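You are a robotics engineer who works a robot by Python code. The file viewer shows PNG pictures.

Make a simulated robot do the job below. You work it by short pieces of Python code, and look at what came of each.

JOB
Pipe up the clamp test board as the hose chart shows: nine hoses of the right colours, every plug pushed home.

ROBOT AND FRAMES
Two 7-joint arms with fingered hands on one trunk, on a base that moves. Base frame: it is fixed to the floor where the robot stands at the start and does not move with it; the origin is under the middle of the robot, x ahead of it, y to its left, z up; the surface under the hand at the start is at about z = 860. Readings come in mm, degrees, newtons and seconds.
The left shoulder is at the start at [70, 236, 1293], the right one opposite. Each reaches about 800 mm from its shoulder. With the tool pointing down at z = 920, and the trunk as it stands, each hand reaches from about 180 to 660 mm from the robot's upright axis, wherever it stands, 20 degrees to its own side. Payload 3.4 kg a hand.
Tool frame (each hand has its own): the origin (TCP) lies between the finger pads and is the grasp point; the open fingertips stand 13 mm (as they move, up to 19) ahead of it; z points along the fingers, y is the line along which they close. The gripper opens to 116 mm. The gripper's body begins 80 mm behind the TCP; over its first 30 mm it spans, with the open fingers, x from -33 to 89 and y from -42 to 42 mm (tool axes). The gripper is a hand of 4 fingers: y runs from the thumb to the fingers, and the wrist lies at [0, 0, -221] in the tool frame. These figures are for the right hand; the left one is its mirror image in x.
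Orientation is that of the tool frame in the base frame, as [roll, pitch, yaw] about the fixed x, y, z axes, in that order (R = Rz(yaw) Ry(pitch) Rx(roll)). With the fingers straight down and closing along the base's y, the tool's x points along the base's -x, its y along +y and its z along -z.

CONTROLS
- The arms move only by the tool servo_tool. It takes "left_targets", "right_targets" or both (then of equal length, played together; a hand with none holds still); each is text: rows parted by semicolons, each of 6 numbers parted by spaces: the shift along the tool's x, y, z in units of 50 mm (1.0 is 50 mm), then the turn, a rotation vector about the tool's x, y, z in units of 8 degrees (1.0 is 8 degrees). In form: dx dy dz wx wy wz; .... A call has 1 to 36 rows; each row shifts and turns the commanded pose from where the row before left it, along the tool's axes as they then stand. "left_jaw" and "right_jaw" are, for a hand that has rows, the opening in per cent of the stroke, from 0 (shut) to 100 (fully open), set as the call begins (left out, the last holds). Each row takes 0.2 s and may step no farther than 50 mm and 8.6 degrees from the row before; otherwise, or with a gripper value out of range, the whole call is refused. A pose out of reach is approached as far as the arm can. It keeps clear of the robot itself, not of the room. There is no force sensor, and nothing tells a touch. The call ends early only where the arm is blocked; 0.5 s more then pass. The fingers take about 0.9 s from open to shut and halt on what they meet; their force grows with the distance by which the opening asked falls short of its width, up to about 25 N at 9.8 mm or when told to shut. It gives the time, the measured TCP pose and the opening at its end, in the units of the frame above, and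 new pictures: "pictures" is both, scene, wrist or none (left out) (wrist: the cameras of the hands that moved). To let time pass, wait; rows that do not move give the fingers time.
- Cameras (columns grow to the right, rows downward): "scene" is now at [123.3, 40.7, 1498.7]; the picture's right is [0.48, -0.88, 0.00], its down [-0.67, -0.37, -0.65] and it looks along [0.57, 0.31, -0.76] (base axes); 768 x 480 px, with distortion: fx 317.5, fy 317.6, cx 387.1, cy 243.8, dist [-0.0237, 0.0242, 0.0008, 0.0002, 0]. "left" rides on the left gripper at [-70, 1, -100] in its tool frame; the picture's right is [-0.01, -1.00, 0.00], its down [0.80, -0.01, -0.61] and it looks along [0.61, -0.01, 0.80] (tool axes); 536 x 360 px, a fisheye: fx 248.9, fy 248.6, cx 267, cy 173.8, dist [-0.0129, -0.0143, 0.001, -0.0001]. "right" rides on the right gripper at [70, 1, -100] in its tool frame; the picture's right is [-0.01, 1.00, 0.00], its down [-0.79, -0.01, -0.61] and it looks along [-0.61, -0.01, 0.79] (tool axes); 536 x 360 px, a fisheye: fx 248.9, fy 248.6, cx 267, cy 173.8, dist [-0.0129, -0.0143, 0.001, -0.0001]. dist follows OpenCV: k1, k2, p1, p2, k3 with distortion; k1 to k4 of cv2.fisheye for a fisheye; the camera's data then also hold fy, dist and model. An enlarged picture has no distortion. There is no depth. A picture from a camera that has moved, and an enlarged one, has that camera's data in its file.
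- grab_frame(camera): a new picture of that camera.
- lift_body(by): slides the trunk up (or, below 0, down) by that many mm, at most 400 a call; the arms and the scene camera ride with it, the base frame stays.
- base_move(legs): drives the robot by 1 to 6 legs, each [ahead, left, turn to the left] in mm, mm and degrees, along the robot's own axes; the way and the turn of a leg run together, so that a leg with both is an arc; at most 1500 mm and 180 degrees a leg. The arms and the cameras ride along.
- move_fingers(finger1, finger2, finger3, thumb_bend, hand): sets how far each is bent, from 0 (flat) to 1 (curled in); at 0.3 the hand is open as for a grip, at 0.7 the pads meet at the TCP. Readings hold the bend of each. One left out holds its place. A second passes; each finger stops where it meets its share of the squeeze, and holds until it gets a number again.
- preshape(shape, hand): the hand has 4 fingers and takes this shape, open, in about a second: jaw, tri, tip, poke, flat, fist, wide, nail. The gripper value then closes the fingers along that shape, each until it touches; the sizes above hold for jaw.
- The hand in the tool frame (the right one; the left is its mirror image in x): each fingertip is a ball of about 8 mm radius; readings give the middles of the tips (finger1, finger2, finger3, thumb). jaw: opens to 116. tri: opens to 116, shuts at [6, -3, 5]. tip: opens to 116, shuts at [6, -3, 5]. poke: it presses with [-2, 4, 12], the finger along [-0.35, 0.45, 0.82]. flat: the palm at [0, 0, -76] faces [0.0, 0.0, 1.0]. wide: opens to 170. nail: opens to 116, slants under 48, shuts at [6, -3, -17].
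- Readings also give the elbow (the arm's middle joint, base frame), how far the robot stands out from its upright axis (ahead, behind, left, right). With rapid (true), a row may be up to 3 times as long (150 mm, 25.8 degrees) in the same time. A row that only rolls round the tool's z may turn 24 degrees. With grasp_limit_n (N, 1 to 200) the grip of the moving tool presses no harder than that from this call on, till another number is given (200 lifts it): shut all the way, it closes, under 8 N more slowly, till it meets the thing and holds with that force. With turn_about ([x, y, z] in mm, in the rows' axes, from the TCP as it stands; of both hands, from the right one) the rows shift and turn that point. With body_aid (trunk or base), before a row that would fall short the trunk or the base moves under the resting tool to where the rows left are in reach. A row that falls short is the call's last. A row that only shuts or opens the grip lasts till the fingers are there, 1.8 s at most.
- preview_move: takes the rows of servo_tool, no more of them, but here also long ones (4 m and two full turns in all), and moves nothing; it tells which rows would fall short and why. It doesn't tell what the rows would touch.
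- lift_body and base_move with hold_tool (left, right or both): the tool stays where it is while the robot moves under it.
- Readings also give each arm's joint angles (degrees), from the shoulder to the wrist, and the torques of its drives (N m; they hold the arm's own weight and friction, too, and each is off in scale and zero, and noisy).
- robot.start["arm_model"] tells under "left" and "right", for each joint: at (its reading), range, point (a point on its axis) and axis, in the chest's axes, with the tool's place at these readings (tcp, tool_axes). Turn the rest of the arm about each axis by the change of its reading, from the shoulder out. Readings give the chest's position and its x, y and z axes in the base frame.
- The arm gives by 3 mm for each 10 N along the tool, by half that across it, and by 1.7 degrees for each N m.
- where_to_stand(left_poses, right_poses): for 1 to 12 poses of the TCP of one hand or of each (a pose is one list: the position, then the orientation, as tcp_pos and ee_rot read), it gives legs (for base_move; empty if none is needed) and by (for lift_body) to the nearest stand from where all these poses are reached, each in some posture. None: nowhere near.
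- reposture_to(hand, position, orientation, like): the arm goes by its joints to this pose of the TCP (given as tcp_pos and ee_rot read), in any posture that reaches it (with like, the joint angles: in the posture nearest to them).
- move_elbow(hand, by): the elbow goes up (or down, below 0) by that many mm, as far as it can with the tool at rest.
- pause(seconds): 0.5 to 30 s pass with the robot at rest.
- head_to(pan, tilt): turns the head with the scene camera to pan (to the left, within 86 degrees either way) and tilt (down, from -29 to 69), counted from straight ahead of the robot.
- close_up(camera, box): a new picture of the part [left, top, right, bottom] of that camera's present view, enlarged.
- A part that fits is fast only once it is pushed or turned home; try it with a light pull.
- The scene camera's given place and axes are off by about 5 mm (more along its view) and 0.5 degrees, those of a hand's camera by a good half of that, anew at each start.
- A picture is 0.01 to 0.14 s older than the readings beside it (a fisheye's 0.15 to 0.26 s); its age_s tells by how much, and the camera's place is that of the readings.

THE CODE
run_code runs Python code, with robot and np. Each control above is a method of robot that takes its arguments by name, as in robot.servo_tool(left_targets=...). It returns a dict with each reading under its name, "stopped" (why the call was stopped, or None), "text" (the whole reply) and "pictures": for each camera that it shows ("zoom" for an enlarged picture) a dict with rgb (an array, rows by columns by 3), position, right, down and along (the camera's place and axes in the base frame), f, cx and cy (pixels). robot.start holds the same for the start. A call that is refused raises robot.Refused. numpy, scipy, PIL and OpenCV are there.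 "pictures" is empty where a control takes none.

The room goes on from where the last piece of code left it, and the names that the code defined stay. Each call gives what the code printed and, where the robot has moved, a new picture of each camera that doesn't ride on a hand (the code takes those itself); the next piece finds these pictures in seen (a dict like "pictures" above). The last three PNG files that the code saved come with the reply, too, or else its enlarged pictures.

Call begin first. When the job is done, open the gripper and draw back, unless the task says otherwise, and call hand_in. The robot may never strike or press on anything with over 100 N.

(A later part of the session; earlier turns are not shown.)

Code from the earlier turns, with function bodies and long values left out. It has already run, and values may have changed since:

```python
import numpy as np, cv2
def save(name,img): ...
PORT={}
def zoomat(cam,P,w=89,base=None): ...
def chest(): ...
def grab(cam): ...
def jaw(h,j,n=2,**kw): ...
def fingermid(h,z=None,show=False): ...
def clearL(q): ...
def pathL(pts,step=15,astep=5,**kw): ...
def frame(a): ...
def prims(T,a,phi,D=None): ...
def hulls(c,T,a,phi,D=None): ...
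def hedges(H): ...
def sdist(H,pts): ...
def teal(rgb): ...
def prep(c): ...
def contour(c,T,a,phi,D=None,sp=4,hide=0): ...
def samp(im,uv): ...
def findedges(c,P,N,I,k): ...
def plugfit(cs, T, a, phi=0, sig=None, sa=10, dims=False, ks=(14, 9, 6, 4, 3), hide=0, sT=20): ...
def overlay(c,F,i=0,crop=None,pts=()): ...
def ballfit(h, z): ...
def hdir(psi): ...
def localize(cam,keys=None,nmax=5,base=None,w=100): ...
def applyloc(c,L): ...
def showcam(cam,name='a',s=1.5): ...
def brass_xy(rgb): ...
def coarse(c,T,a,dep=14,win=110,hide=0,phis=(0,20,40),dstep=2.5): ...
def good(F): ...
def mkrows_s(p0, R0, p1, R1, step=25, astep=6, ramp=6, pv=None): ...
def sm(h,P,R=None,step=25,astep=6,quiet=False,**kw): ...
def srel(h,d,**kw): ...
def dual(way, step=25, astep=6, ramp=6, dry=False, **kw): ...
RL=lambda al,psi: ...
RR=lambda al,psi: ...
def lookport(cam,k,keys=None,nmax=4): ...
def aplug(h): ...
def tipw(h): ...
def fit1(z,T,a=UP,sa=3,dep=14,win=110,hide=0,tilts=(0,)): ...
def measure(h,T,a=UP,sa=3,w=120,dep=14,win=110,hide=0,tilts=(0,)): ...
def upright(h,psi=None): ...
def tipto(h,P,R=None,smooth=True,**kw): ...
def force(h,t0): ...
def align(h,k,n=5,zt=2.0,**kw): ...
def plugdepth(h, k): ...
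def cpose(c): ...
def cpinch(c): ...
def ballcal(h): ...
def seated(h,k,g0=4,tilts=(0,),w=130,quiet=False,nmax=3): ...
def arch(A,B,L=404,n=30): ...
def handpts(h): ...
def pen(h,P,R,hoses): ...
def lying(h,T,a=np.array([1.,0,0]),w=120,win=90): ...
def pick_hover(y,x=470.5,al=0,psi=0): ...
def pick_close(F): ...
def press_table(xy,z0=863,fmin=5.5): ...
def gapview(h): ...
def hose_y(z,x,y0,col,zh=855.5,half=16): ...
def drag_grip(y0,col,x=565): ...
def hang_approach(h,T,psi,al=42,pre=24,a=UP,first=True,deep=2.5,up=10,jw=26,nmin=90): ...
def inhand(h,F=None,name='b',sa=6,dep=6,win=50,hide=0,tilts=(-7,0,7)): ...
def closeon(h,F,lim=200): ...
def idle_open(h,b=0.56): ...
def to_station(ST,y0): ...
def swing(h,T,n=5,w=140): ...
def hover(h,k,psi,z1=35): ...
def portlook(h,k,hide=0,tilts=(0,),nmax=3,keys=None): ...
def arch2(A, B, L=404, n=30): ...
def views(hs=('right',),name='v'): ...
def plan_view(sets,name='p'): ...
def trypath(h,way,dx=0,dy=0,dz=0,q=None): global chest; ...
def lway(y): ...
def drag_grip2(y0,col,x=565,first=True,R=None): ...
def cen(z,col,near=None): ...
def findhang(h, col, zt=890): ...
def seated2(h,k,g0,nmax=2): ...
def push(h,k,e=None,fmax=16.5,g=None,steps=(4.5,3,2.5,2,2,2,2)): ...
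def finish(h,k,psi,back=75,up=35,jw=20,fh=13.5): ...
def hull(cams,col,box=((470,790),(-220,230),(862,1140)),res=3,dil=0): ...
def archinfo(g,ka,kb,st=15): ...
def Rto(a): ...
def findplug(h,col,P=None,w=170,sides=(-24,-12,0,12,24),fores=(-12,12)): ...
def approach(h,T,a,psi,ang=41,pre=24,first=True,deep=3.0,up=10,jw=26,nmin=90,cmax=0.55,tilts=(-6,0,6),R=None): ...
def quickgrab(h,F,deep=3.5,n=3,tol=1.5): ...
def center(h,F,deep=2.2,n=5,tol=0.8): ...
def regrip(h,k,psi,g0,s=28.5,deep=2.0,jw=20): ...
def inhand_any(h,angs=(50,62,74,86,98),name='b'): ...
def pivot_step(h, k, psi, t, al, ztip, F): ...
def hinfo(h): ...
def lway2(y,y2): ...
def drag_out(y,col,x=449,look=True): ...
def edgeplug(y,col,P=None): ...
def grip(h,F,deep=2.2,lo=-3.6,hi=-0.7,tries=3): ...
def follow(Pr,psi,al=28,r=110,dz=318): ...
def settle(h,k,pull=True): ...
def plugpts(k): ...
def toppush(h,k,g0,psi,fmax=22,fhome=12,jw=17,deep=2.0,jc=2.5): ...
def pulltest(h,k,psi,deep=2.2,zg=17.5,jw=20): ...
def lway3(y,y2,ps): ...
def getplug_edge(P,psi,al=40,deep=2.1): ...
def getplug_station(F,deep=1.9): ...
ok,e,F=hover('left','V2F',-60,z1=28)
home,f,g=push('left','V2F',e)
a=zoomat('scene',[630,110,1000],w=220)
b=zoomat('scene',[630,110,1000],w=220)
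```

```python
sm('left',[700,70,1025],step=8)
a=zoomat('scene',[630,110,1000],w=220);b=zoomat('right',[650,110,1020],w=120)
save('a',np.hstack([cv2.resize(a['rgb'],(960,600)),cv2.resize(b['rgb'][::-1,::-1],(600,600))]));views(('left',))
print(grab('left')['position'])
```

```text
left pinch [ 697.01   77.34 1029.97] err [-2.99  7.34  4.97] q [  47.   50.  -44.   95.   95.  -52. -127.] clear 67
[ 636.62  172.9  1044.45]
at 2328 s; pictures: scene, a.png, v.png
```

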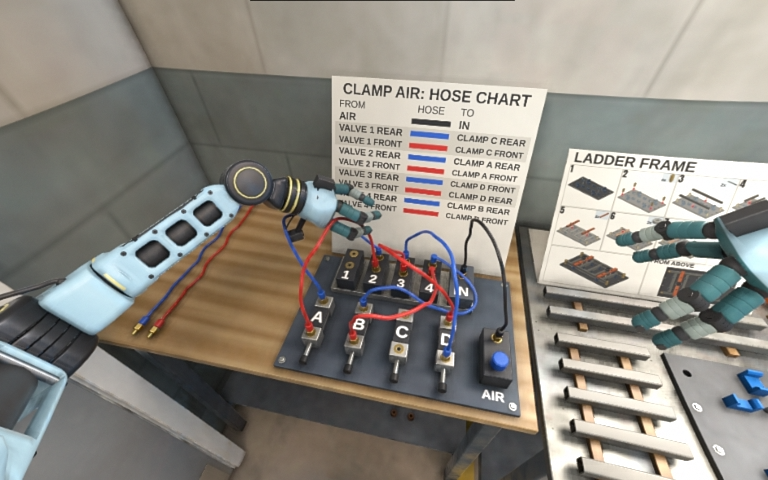

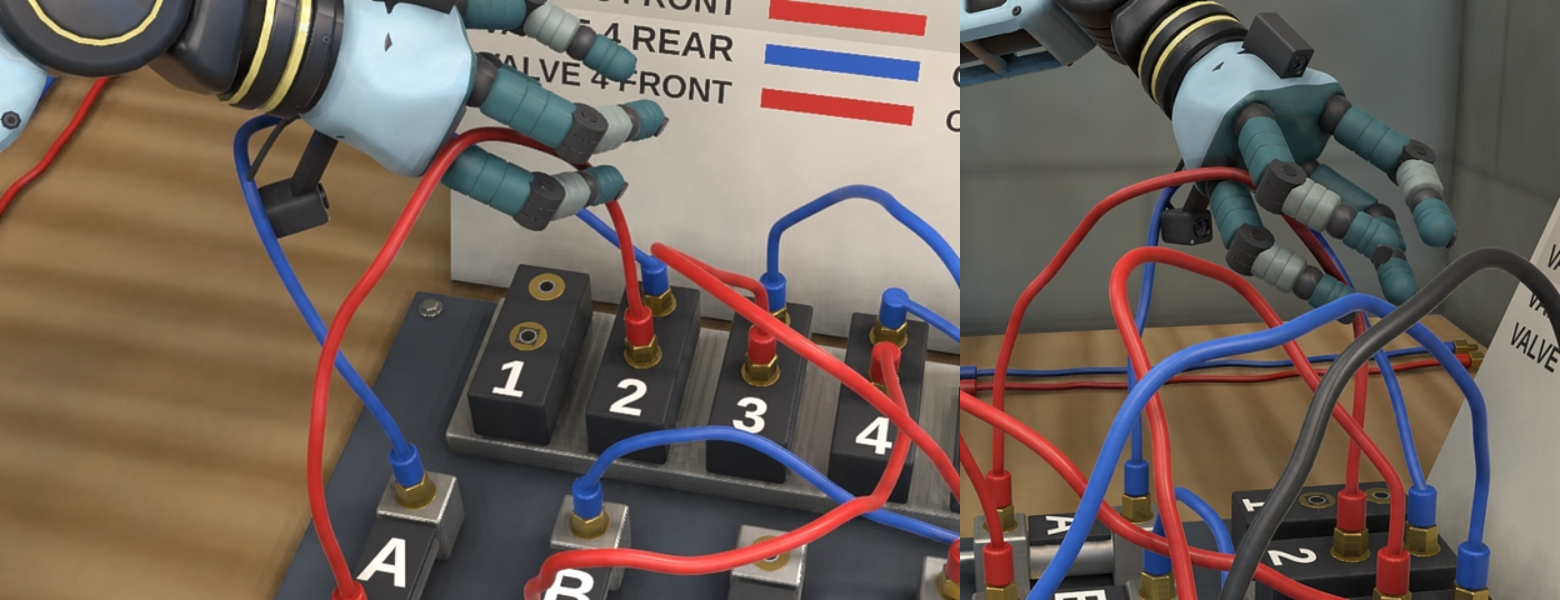

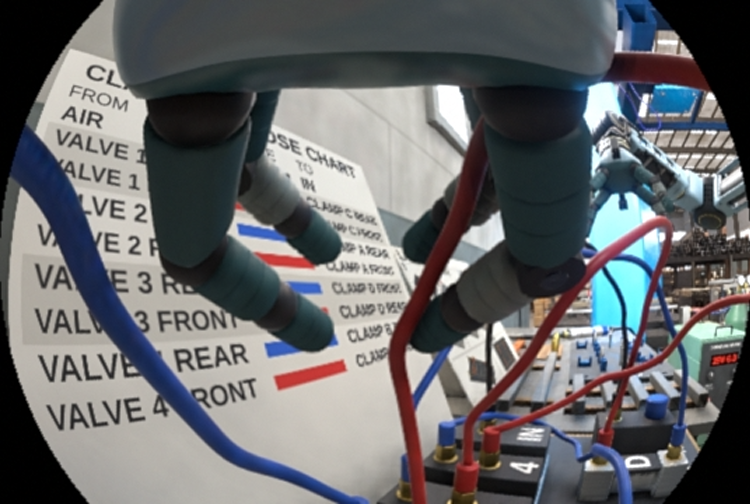

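```python
cp,cR=chest();trypath('left',[([695,72,1022],RL(50,-60)),([695,72,1018],RL(68,-60))])
sm('left',[695,70,1015],RL(68,-60),step=8,astep=3)
a=zoomat('scene',[630,110,1030],w=240);b=zoomat('right',[650,110,1040],w=130)
save('a',np.hstack([cv2.resize(a['rgb'],(960,600)),cv2.resize(b['rgb'][::-1,::-1],(600,600))]));views(('left',))
print(grab('left')['position'])
```

```text
[ 695   72 1022] [  52.   47.  -48.   92.   90.  -58. -121.] 0.0 81 [ 348.  352. 1128.]
   [ 695   72 1018] [  35.   48.  -35.   93.  104.  -45. -141.] 0.0 73 [ 309.  357. 1089.]
left pinch [ 695.5    67.61 1014.67] err [ 0.5  -2.39 -0.33] q [  36.   49.  -38.   95.  105.  -43. -141.] clear 69
[ 635.32  166.58 1006.72]
at 2331 s; pictures: scene, a.png, v.png
```

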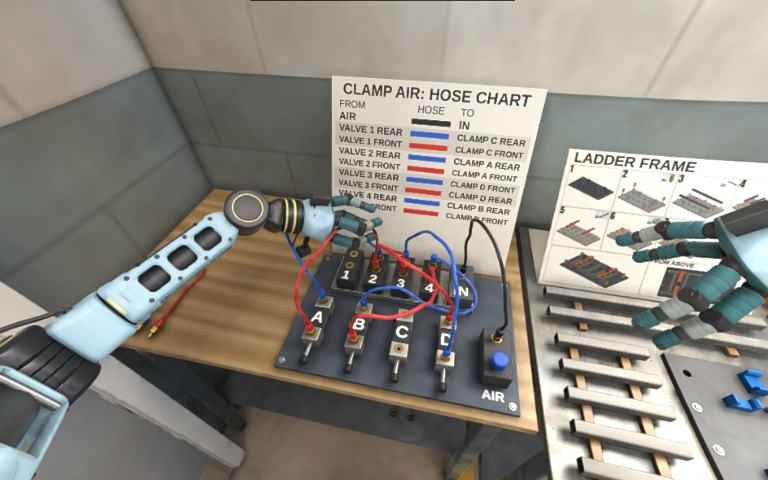

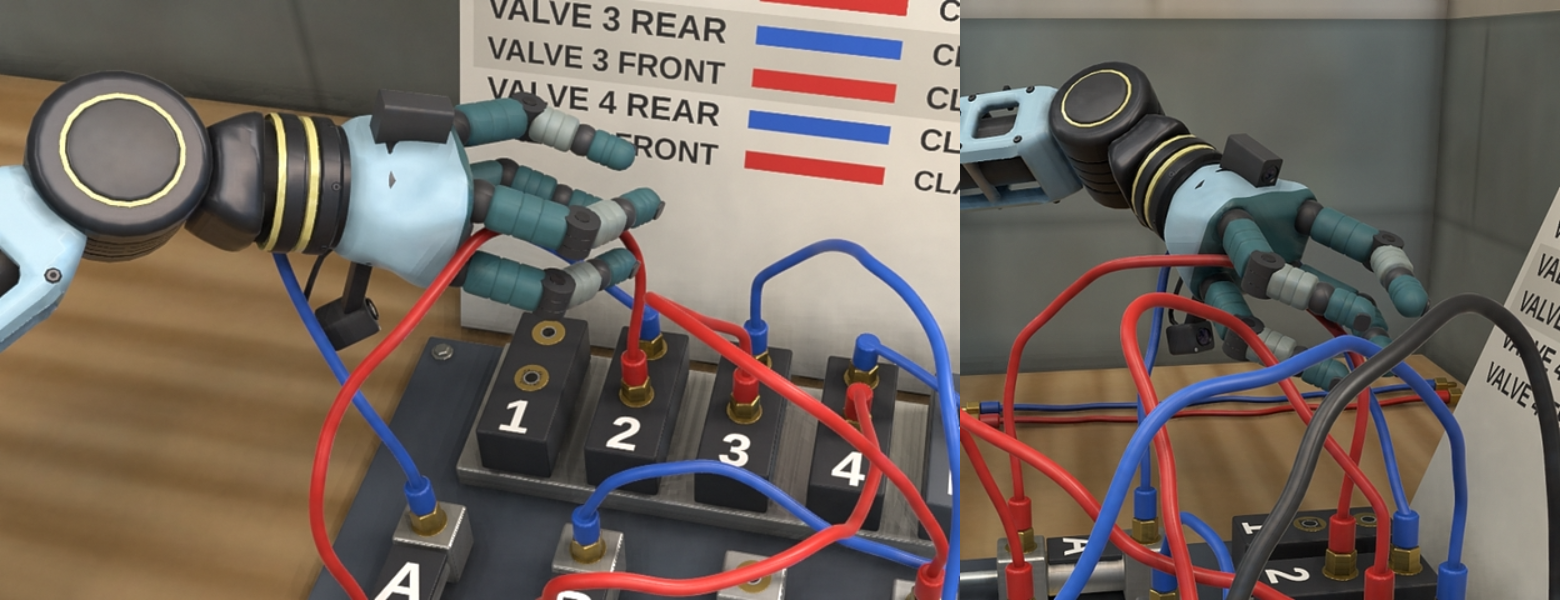

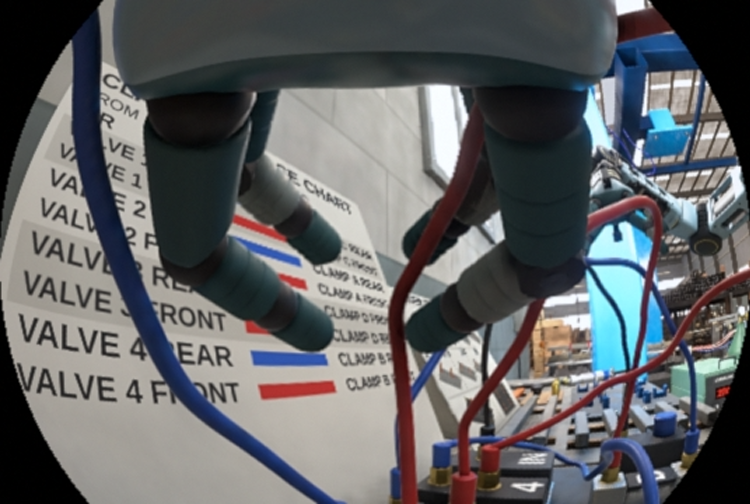

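```python
trypath('left',[([695,70,1015],RL(45,-60)),([695,68,1012],RL(30,-60)),([695,68,1010],RL(15,-60))])
sm('left',[695,66,1010],RL(18,-60),step=8,astep=3)
a=zoomat('scene',[630,110,1030],w=240);b=zoomat('right',[650,110,1040],w=130)
save('a',np.hstack([cv2.resize(a['rgb'],(960,600)),cv2.resize(b['rgb'][::-1,::-1],(600,600))]));views(('left',))
print(grab('left')['position'])
```

```text
[ 695   70 1015] [  54.   45.  -49.   91.   85.  -63. -118.] 0.0 93 [ 359.  342. 1129.]
   [ 695   68 1012] [  65.   37.  -56.   84.   79.  -77. -112.] 0.0 134 [ 394.  312. 1151.]
   [ 695   68 1010] [  73.   27.  -63.   72.   75.  -89. -110.] 0.0 185 [ 424.  269. 1174.]
left pinch [ 695.63   67.55 1011.01] err [0.63 1.55 1.01] q [  73.   31.  -63.   77.   77.  -86. -110.] clear 169
[ 653.07  134.54 1097.26]
at 2335 s; pictures: scene, a.png, v.png
```

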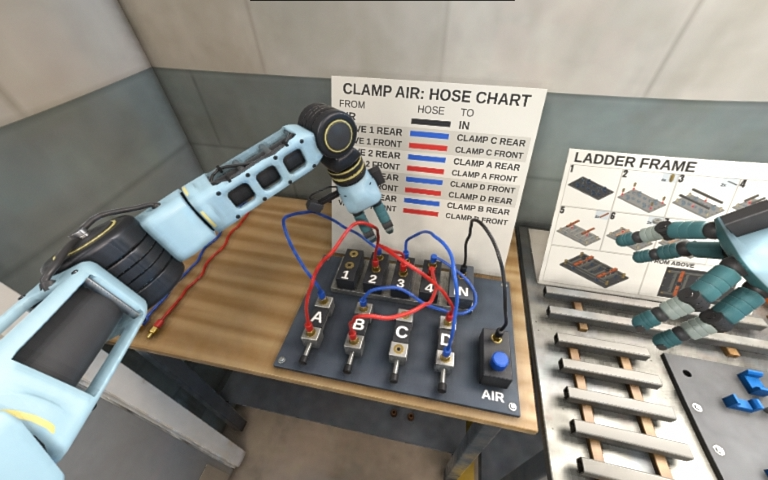

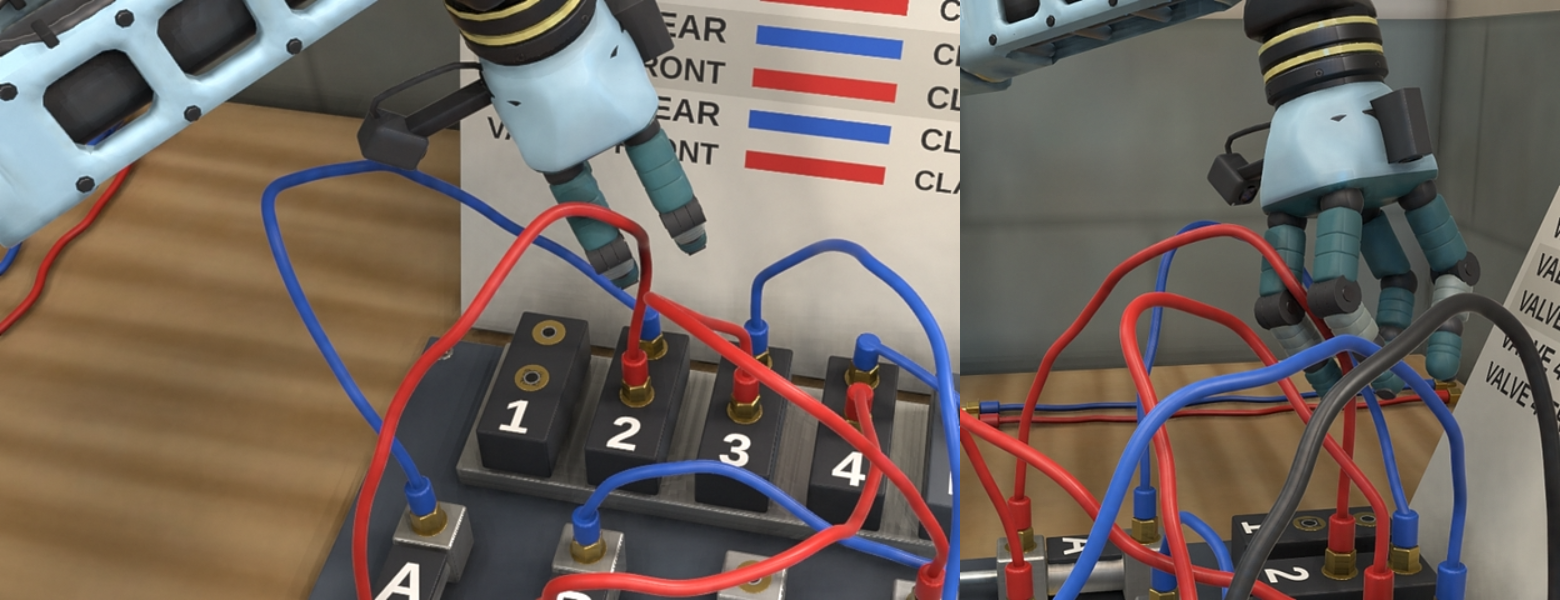

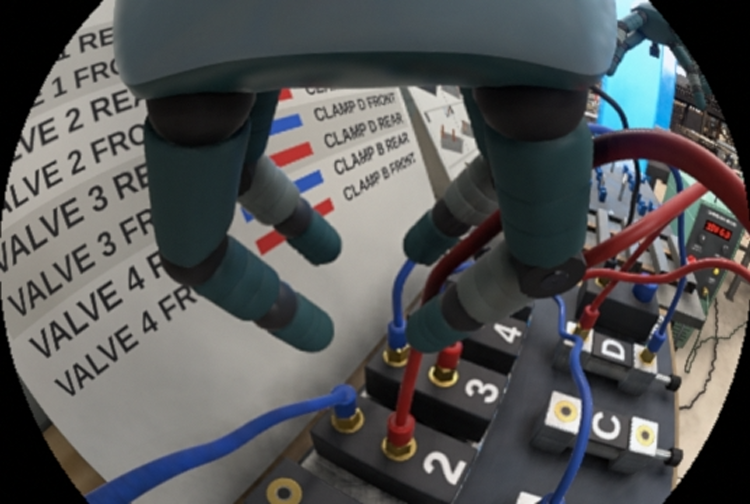

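```python
srel('left',[10,22,30],step=8);srel('left',[5,18,45],step=8)
a=zoomat('scene',[630,110,1030],w=240);b=zoomat('right',[650,110,1040],w=130)
save('a',np.hstack([cv2.resize(a['rgb'],(960,600)),cv2.resize(b['rgb'][::-1,::-1],(600,600))]));views(('left',))
```

```text
left pinch [ 705.09   88.55 1041.34] err [-0.53 -1.    0.33] q [  76.   31.  -62.   74.   79.  -89. -113.] clear 167
left pinch [ 710.42  107.66 1085.64] err [ 0.33  1.11 -0.7 ] q [  80.   31.  -59.   70.   81.  -94. -115.] clear 171
at 2341 s; pictures: scene, a.png, v.png
```

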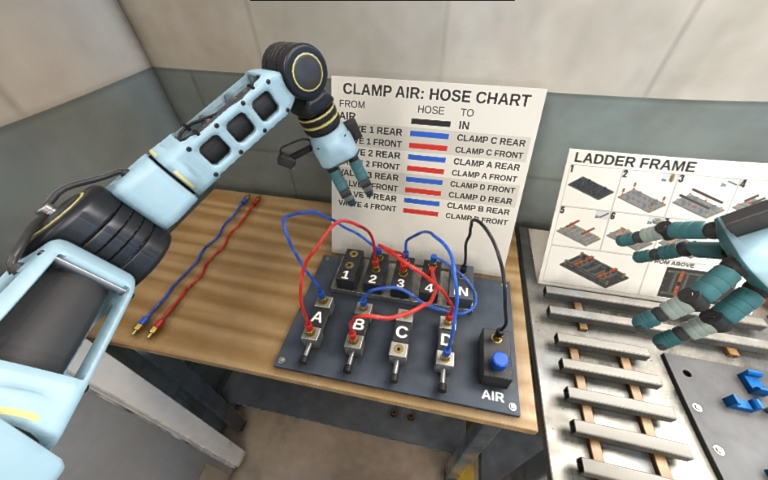

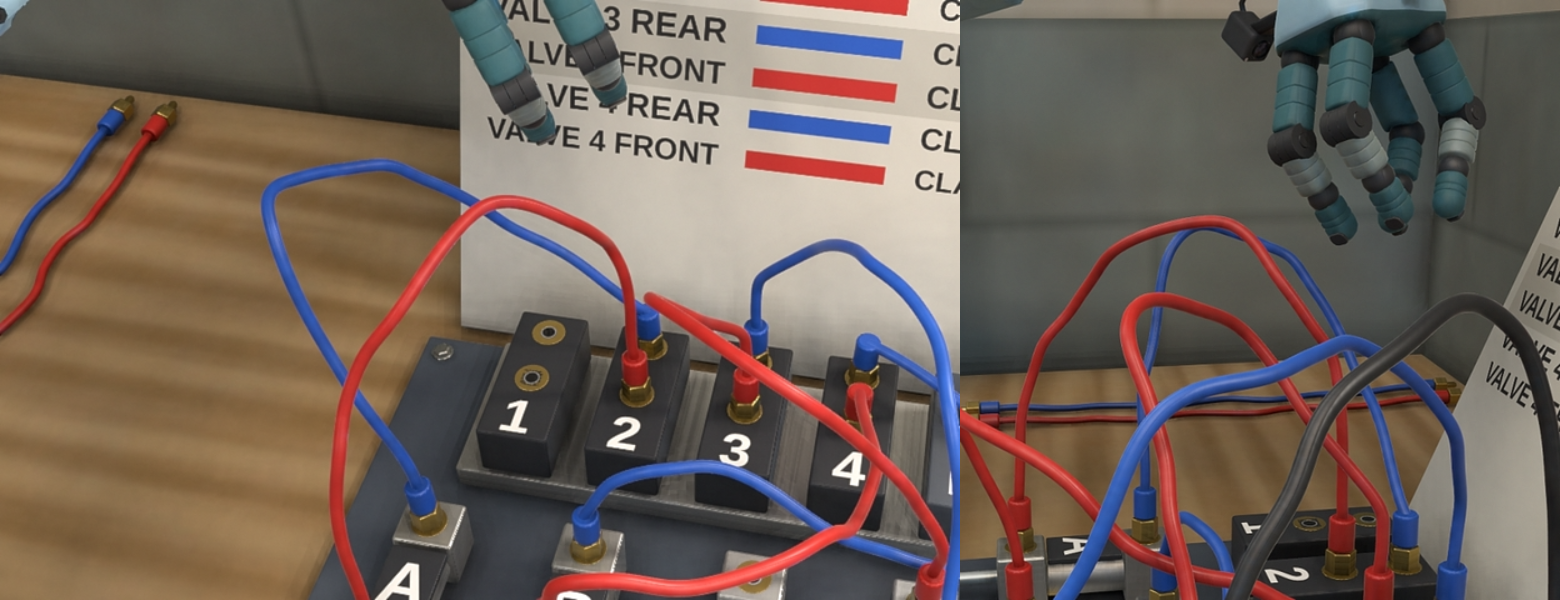

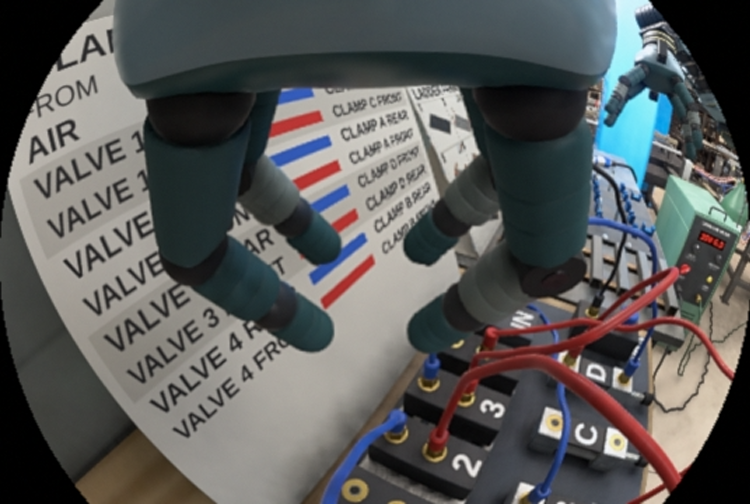

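```python
def dens(p,n=120):
    p=np.array(p,float);t=np.r_[0,np.cumsum(np.linalg.norm(np.diff(p,axis=0),axis=1))];s=np.linspace(0,t[-1],n)
    return np.array([np.interp(s,t,p[:,k]) for k in range(p.shape[1])]).T
def rays(c,uv):
    d=np.array([(np.array(c['along'])+np.array(c['right'])*(u-c['cx'])/c['f']+np.array(c['down'])*(v-c['cy'])/c['f']) for u,v in uv]);return np.array(c['position']),d/np.linalg.norm(d,axis=1)[:,None]
def hose3d(ca,pa,cb,pb,m=12):
    oa,da=rays(ca,dens(pa));ob,db=rays(cb,dens(pb));w=oa-ob
    B=da@db.T;d=(da@w)[:,None];e=(db@w)[None,:];s=(B*e-d)/(1-B*B);t=(e-B*d)/(1-B*B)
    PA=oa+s[...,None]*da[:,None];PB=ob+t[...,None]*db[None];C=np.linalg.norm(PA-PB,axis=2);n=len(da)
    D=np.full((n+1,n+1),1e9);D[0,0]=0
    for i in range(n):
        for j in range(n): D[i+1,j+1]=min(D[i,j]+C[i,j]*1.4+1,D[i,j+1]+C[i,j]+1.2,D[i+1,j]+C[i,j]+1.2)
    i=j=n;path=[]
    while i>0 and j>0:
        path.append((i-1,j-1));k=np.argmin([D[i-1,j-1],D[i-1,j],D[i,j-1]]);i-=k!=2;j-=k!=1
    P=np.array([(PA[i,j]+PB[i,j])/2 for i,j in path[::-1]]);from scipy.ndimage import gaussian_filter1d as g1
    P=g1(P,3,axis=0,mode='nearest');print('len %.0f'%np.linalg.norm(np.diff(P,axis=0),axis=1).sum(),'miss %.1f'%np.mean([C[i,j] for i,j in path]));return dens(P,m)
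A=lambda p:[(x*768/960,y*480/600) for x,y in p]
Bf=lambda p:[(535-(x-960)*536/600,535-y*536/600) for x,y in p]
HB=hose3d(a,A([(648,310),(555,248),(495,218),(430,182),(385,163),(320,172),(272,190),(270,230),(300,315),(345,385),(418,482)]),b,Bf([(1405,512),(1388,440),(1360,365),(1325,295),(1290,257),(1240,235),(1200,228),(1172,243),(1160,290),(1148,370),(1145,490)]));print(HB.round())
HR=hose3d(a,A([(633,355),(630,290),(610,248),(555,215),(500,202),(465,222),(420,280),(360,360),(342,420),(337,510),(358,598),(378,630)]),b,Bf([(1340,518),(1342,430),(1340,355),(1300,305),(1255,243),(1215,222),(1160,230),(1110,258),(1080,305),(1035,355),(1022,420),(1019,500)]));print(HR.round())
z1=zoomat('scene',PORT['V2R']+[-15,0,15],w=60);z2=zoomat('right',PORT['AR']+[-30,0,15],w=60);z3=zoomat('right',PORT['V2R']+[-15,0,15],w=60)
save('a',np.hstack([z1['rgb'],cv2.resize(z2['rgb'][::-1,::-1],(480,480)),cv2.resize(z3['rgb'][::-1,::-1],(480,480))]))
```

```text
len 401 miss 0.6
[[ 719.   52.  945.]
 [ 719.   81.  967.]
 [ 718.  110.  989.]
 [ 714.  139. 1010.]
 [ 702.  160. 1036.]
 [ 687.  185. 1053.]
 [ 659.  207. 1062.]
 [ 626.  201. 1058.]
 [ 612.  190. 1026.]
 [ 605.  176.  994.]
 [ 600.  161.  961.]
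 [ 597.  146.  928.]]
len 403 miss 0.8
[[ 685.   52.  945.]
 [ 683.   51.  981.]
 [ 683.   59. 1017.]
 [ 666.   67. 1047.]
 [ 648.   83. 1073.]
 [ 627.  106. 1084.]
 [ 595.  120. 1076.]
 [ 572.  138. 1054.]
 [ 552.  148. 1025.]
 [ 534.  149.  994.]
 [ 527.  148.  958.]
 [ 521.  141.  924.]]
at 2341 s; pictures: a.png
```

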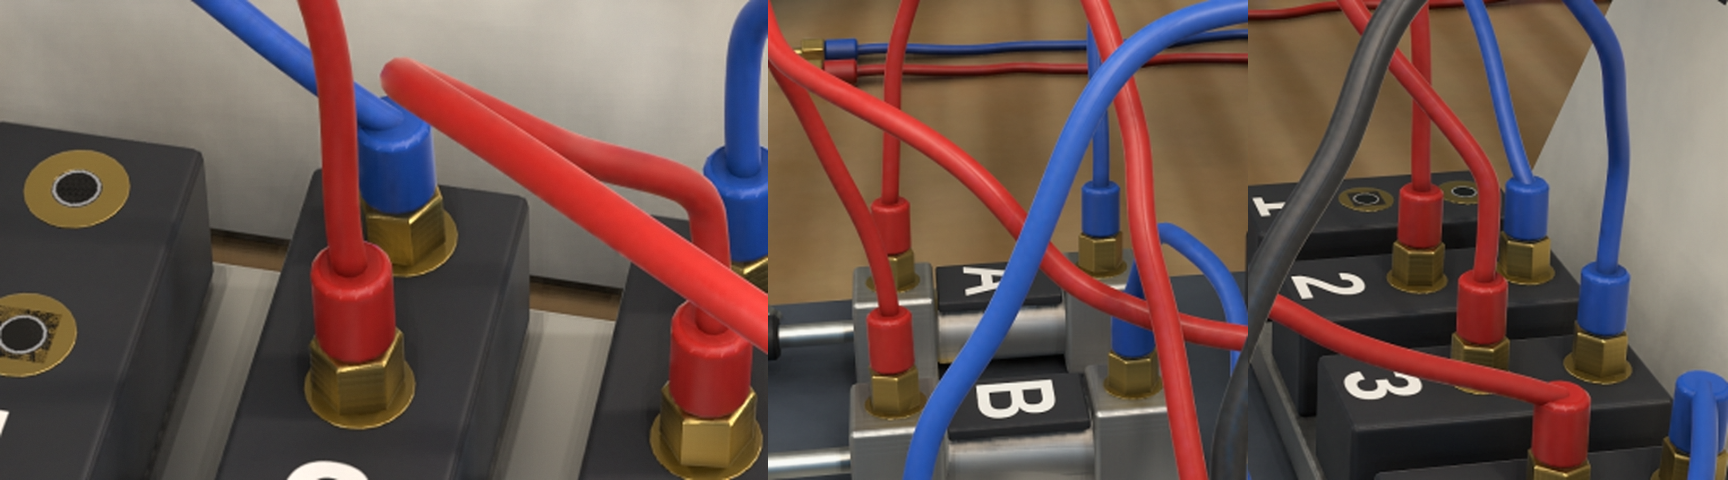

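```python
a=zoomat('scene',[590,-30,970],w=240);b=zoomat('right',[590,-30,970],w=190)
save('a',np.hstack([cv2.resize(a['rgb'],(960,600)),cv2.resize(b['rgb'][::-1,::-1],(600,600))]))
```

```text
at 2341 s; pictures: a.png
```

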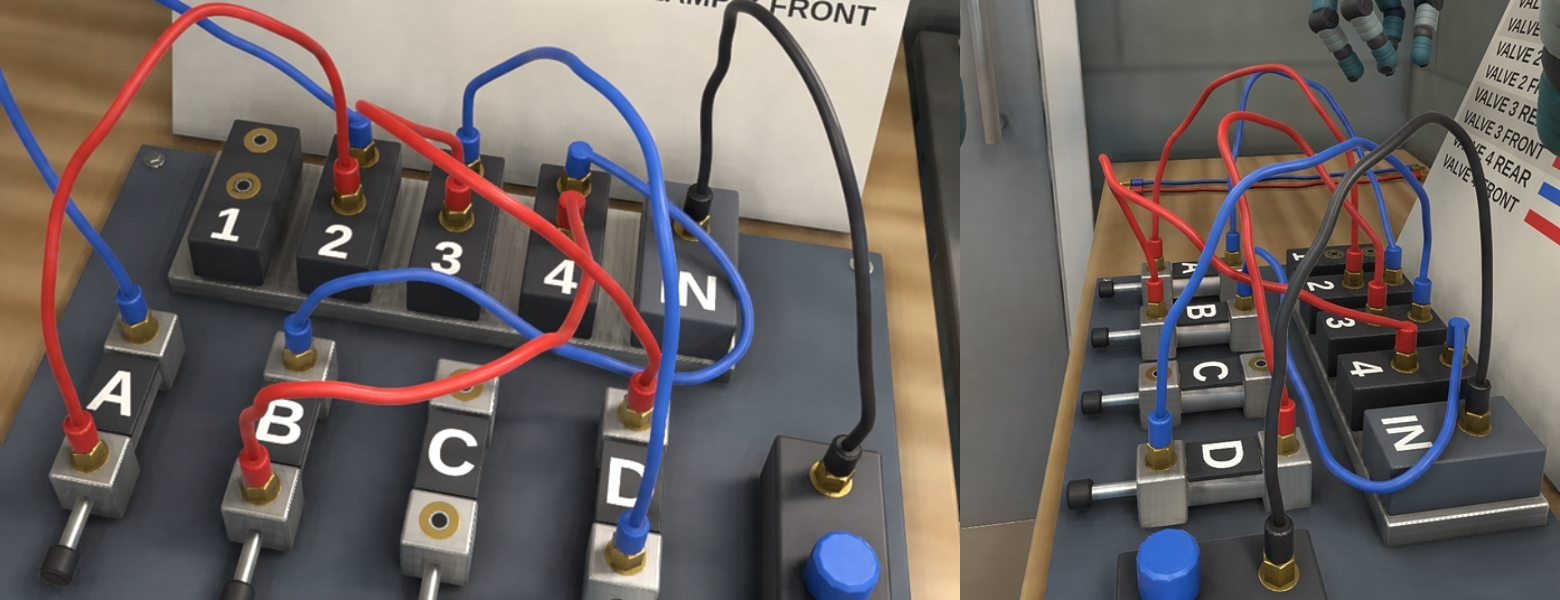

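```python
H={}
H['V2R']=HB;H['V2F']=HR
H['V4F']=hose3d(a,A([(570,198),(583,250),(582,300),(560,338),(500,362),(430,392),(380,396),(320,388),(275,392),(252,420),(250,455)]),b,Bf([(1406,330),(1350,315),(1290,290),(1235,272),(1190,235),(1150,205),(1120,190),(1103,158),(1112,190),(1140,235),(1153,280)]),14)
H['V3F']=hose3d(a,A([(456,182),(455,145),(420,130),(385,117),(362,105),(400,138),(470,180),(550,235),(600,275),(640,325),(655,360),(643,380)]),b,Bf([(1376,280),(1375,240),(1335,195),(1300,150),(1275,125),(1235,116),(1224,140),(1240,190),(1255,280),(1268,350),(1284,400)]),14)
H['V4R']=hose3d(a,A([(580,148),(650,195),(710,245),(745,300),(735,355),(690,380),(630,370),(560,350),(510,322),(460,283),(410,273),(340,283),(305,308),(296,325)]),b,Bf([(1458,322),(1457,370),(1445,430),(1415,475),(1380,488),(1335,465),(1310,410),(1288,365),(1285,300),(1275,262),(1255,250),(1243,270)]),14)
H['V3R']=hose3d(a,A([(468,130),(470,85),(510,60),(555,50),(610,95),(645,145),(662,220),(670,320),(660,430),(645,500),(630,525)]),b,Bf([(1421,280),(1425,220),(1410,175),(1362,144),(1320,160),(1260,172),(1232,200),(1205,275),(1172,345),(1160,415)]),14)
for k in ['V4F','V3F','V4R','V3R']: print(k,H[k].round().astype(int).tolist())
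HD={k:dens(v,80) for k,v in H.items()}
for port in ('CR','CF'):
  for al in (35,45):
    for psi in (-15,0,15,30,45,60):
        P=PORT[port]+[0,0,19]
        print(port,al,psi,{k:int(max(pen('right',P+[0,0,dz],RR(al,psi),[v]) for dz in (0,15,30))) for k,v in HD.items()})
```

```text
len 396 miss 0.4
len 385 miss 0.7
len 394 miss 0.5
len 390 miss 0.6
V4F [[680, -69, 939], [653, -74, 951], [626, -77, 965], [599, -77, 979], [571, -73, 991], [548, -67, 1009], [527, -50, 1023], [507, -28, 1029], [499, 0, 1026], [490, 26, 1036], [493, 43, 1013], [503, 51, 985], [513, 57, 957], [519, 62, 928]]
V3F [[682, -8, 947], [677, -5, 976], [659, -3, 1000], [641, 3, 1022], [629, 21, 1041], [610, 16, 1057], [590, -2, 1068], [573, -26, 1071], [568, -51, 1057], [573, -70, 1035], [574, -88, 1012], [577, -103, 986], [581, -112, 959], [589, -112, 930]]
V4R [[716, -74, 942], [702, -101, 938], [687, -127, 931], [670, -149, 921], [647, -162, 908], [620, -151, 903], [615, -124, 894], [610, -97, 905], [603, -73, 922], [606, -46, 935], [607, -23, 955], [607, 7, 958], [600, 36, 951], [593, 56, 930]]
V3R [[718, -10, 946], [716, -11, 976], [707, -22, 1002], [695, -36, 1025], [679, -54, 1043], [656, -65, 1058], [631, -80, 1066], [605, -94, 1064], [577, -101, 1060], [558, -108, 1039], [546, -112, 1011], [533, -113, 984], [524, -114, 956], [518, -110, 927]]
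CR 35 -15 {'V2R': -99, 'V2F': -63, 'V4F': 15, 'V3F': 13, 'V4R': 2, 'V3R': -43}
CR 35 0 {'V2R': -101, 'V2F': -71, 'V4F': 22, 'V3F': 14, 'V4R': 9, 'V3R': -36}
CR 35 15 {'V2R': -103, 'V2F': -72, 'V4F': 24, 'V3F': 16, 'V4R': 8, 'V3R': -26}
CR 35 30 {'V2R': -108, 'V2F': -76, 'V4F': 20, 'V3F': 17, 'V4R': 6, 'V3R': -11}
CR 35 45 {'V2R': -104, 'V2F': -78, 'V4F': 14, 'V3F': 16, 'V4R': 10, 'V3R': 6}
CR 35 60 {'V2R': -102, 'V2F': -73, 'V4F': 18, 'V3F': 19, 'V4R': 8, 'V3R': 20}
CR 45 -15 {'V2R': -103, 'V2F': -70, 'V4F': 37, 'V3F': -6, 'V4R': 7, 'V3R': -42}
CR 45 0 {'V2R': -104, 'V2F': -74, 'V4F': 38, 'V3F': -5, 'V4R': 8, 'V3R': -39}
CR 45 15 {'V2R': -107, 'V2F': -75, 'V4F': 27, 'V3F': 1, 'V4R': 8, 'V3R': -27}
CR 45 30 {'V2R': -112, 'V2F': -80, 'V4F': 18, 'V3F': 11, 'V4R': 7, 'V3R': -6}
CR 45 45 {'V2R': -108, 'V2F': -81, 'V4F': 19, 'V3F': 16, 'V4R': 9, 'V3R': 10}
CR 45 60 {'V2R': -105, 'V2F': -77, 'V4F': 11, 'V3F': 18, 'V4R': 8, 'V3R': 32}
CF 35 -15 {'V2R': -129, 'V2F': -101, 'V4F': 17, 'V3F': -49, 'V4R': -42, 'V3R': -31}
CF 35 0 {'V2R': -131, 'V2F': -107, 'V4F': 11, 'V3F': -39, 'V4R': -45, 'V3R': -31}
CF 35 15 {'V2R': -137, 'V2F': -108, 'V4F': 12, 'V3F': -31, 'V4R': -42, 'V3R': -26}
CF 35 30 {'V2R': -138, 'V2F': -112, 'V4F': 9, 'V3F': -29, 'V4R': -40, 'V3R': -24}
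CF 35 45 {'V2R': -140, 'V2F': -116, 'V4F': 9, 'V3F': -27, 'V4R': -39, 'V3R': -26}
CF 35 60 {'V2R': -144, 'V2F': -116, 'V4F': 12, 'V3F': -25, 'V4R': -33, 'V3R': -19}
CF 45 -15 {'V2R': -131, 'V2F': -100, 'V4F': 11, 'V3F': -53, 'V4R': -45, 'V3R': -35}
CF 45 0 {'V2R': -135, 'V2F': -107, 'V4F': 5, 'V3F': -46, 'V4R': -49, 'V3R': -31}
CF 45 15 {'V2R': -142, 'V2F': -111, 'V4F': 0, 'V3F': -37, 'V4R': -45, 'V3R': -26}
CF 45 30 {'V2R': -142, 'V2F': -117, 'V4F': 0, 'V3F': -31, 'V4R': -44, 'V3R': -22}
CF 45 45 {'V2R': -144, 'V2F': -120, 'V4F': 7, 'V3F': -29, 'V4R': -43, 'V3R': -21}
CF 45 60 {'V2R': -149, 'V2F': -120, 'V4F': 12, 'V3F': -26, 'V4R': -39, 'V3R': -13}
at 2341 s; pictures: none, as the robot has not moved
```

```python
cp,cR=chest();R=RL(14,-85)
trypath('left',[([705,150,1130],RL(16,-70)),([690,285,1130],R),([690,290,1030],R),([665,200,1035],R),([645,130,1040],R),([625,75,1035],R),([625,75,1140],R)])
```

```text
[ 705  150 1130] [  86.   32.  -58.   63.   84. -103. -130.] 0.0 166 [ 424.  290. 1235.]
   [ 690  285 1130] [  88.   42.  -59.   53.   84. -109. -163.] 0.0 121 [ 400.  328. 1245.]
   [ 690  290 1030] [  76.   46.  -59.   59.   85.  -98. -164.] 0.0 101 [ 385.  343. 1201.]
   [ 665  200 1035] [  73.   46.  -59.   78.   86.  -97. -146.] 0.0 100 [ 383.  343. 1190.]
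   [ 645  130 1040] [  73.   42.  -60.   86.   86.  -97. -134.] 0.0 118 [ 394.  328. 1185.]
   [ 625   75 1035] [  72.   38.  -62.   92.   84.  -95. -125.] 0.0 138 [ 404.  311. 1178.]
   [ 625   75 1140] [  84.   34.  -58.   86.   91. -106. -123.] 0.0 159 [ 421.  296. 1225.]
at 2341 s; pictures: none, as the robot has not moved
```

```python
def two(P=(630,70,1020),w1=240,w2=150,name='a'):
    global a,b
    a=zoomat('scene',P,w=w1);b=zoomat('right',P,w=w2)
    save(name,np.hstack([cv2.resize(a['rgb'],(960,600)),cv2.resize(b['rgb'][::-1,::-1],(600,600))]))
def lpath(way,step=15,**kw): return dual([(P,R,None,None) for P,R in way],step=step,**kw)
def rpath(way,step=15,**kw): return dual([(None,None,P,R) for P,R in way],step=step,**kw)
jaw('left',25,2)
lpath([([705,150,1130],RL(16,-70)),([680,285,1130],R),([678,285,1030],R)],step=20)
lpath([([660,215,1035],R),([645,140,1042],R)],step=10)
two();views(('left',))
```

```text
max span 639 rows 20
L [ 677.28  284.41 1030.9 ] [-0.72 -0.59  0.9 ] [  73.   49.  -58.   67.   85.  -98. -160.] clear 84 
R [ 533.39 -330.03 1118.41] [0.  0.6 0.1] [ 47.  76. -28. 113. -66.  87.  46.]
max span 637 rows 20
L [ 644.47  138.72 1040.51] [-0.53 -1.28 -1.49] [  73.   43.  -61.   87.   87.  -96. -135.] clear 112 
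R [ 533.39 -330.43 1118.31] [ 0.  -0.4 -0.1] [ 48.  76. -29. 113. -66.  87.  46.]
at 2350 s; pictures: scene, a.png, v.png
```

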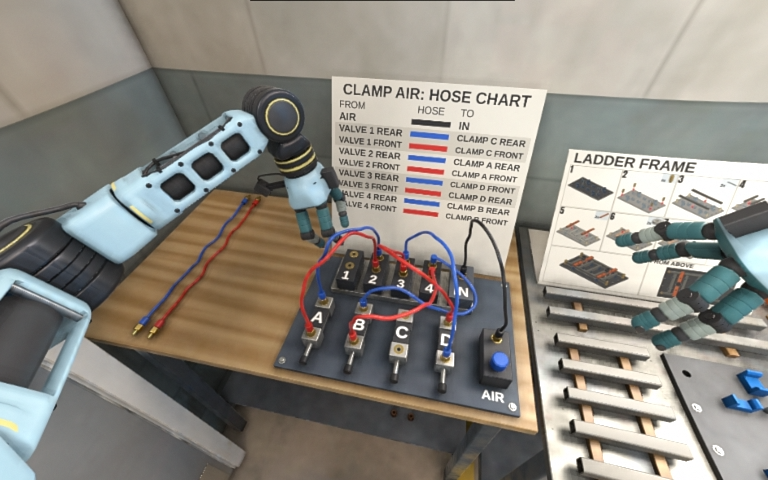

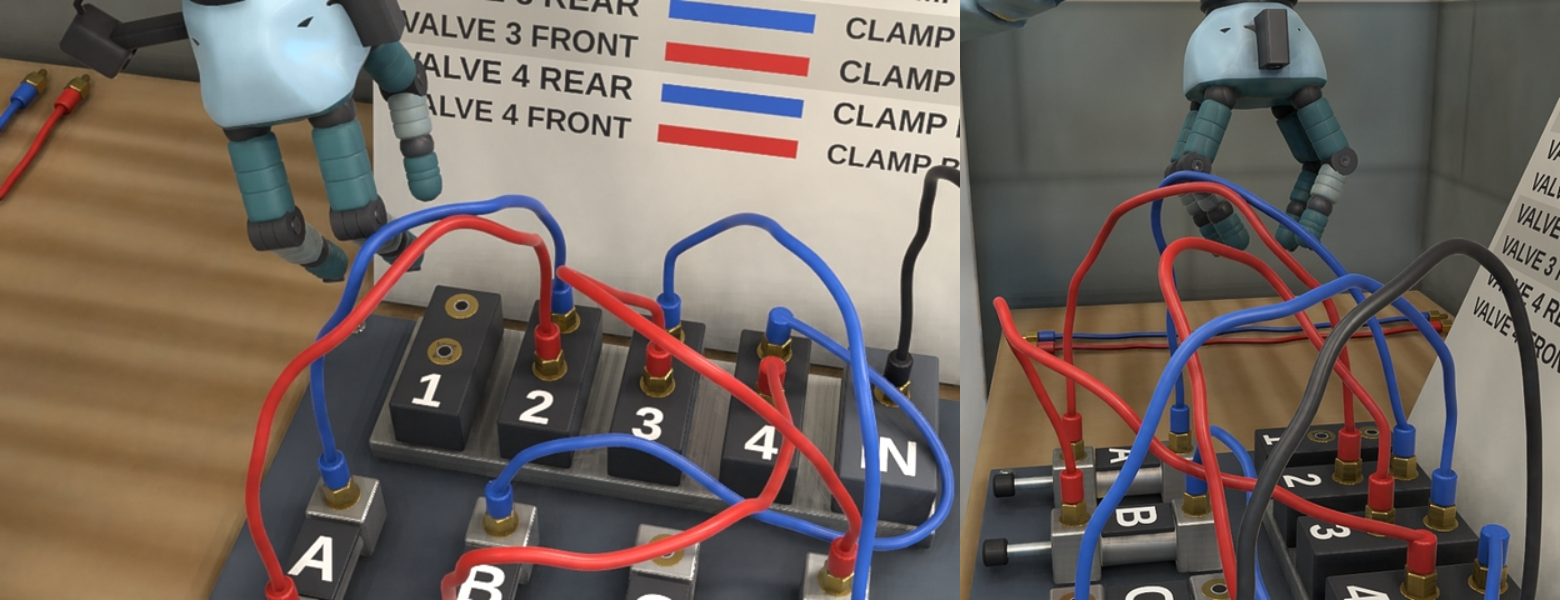

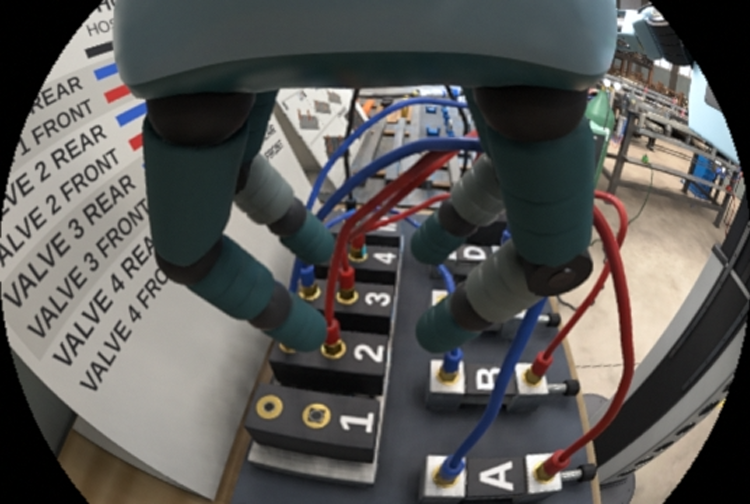

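```python
lpath([([632,80,1040],R)],step=8);two(name='b')
lpath([([640,125,1050],R),([645,150,1130],R)],step=10)
two();views(('left',))
```

```text
max span 488 rows 13
L [ 631.77   81.42 1039.71] [-0.23  1.42 -0.29] [  73.   38.  -62.   90.   85.  -96. -126.] clear 139 
R [ 533.49 -330.53 1118.21] [ 0.1 -0.1 -0.1] [ 48.  76. -29. 113. -66.  87.  46.]
max span 493 rows 18
L [ 647.14  150.62 1130.72] [2.14 0.62 0.72] [  86.   42.  -61.   81.   93. -106. -135.] clear 121 
R [ 533.59 -330.53 1118.51] [0.1 0.  0.3] [ 50.  77. -31. 113. -65.  87.  46.]
at 2358 s; pictures: scene, b.png, a.png, v.png
```

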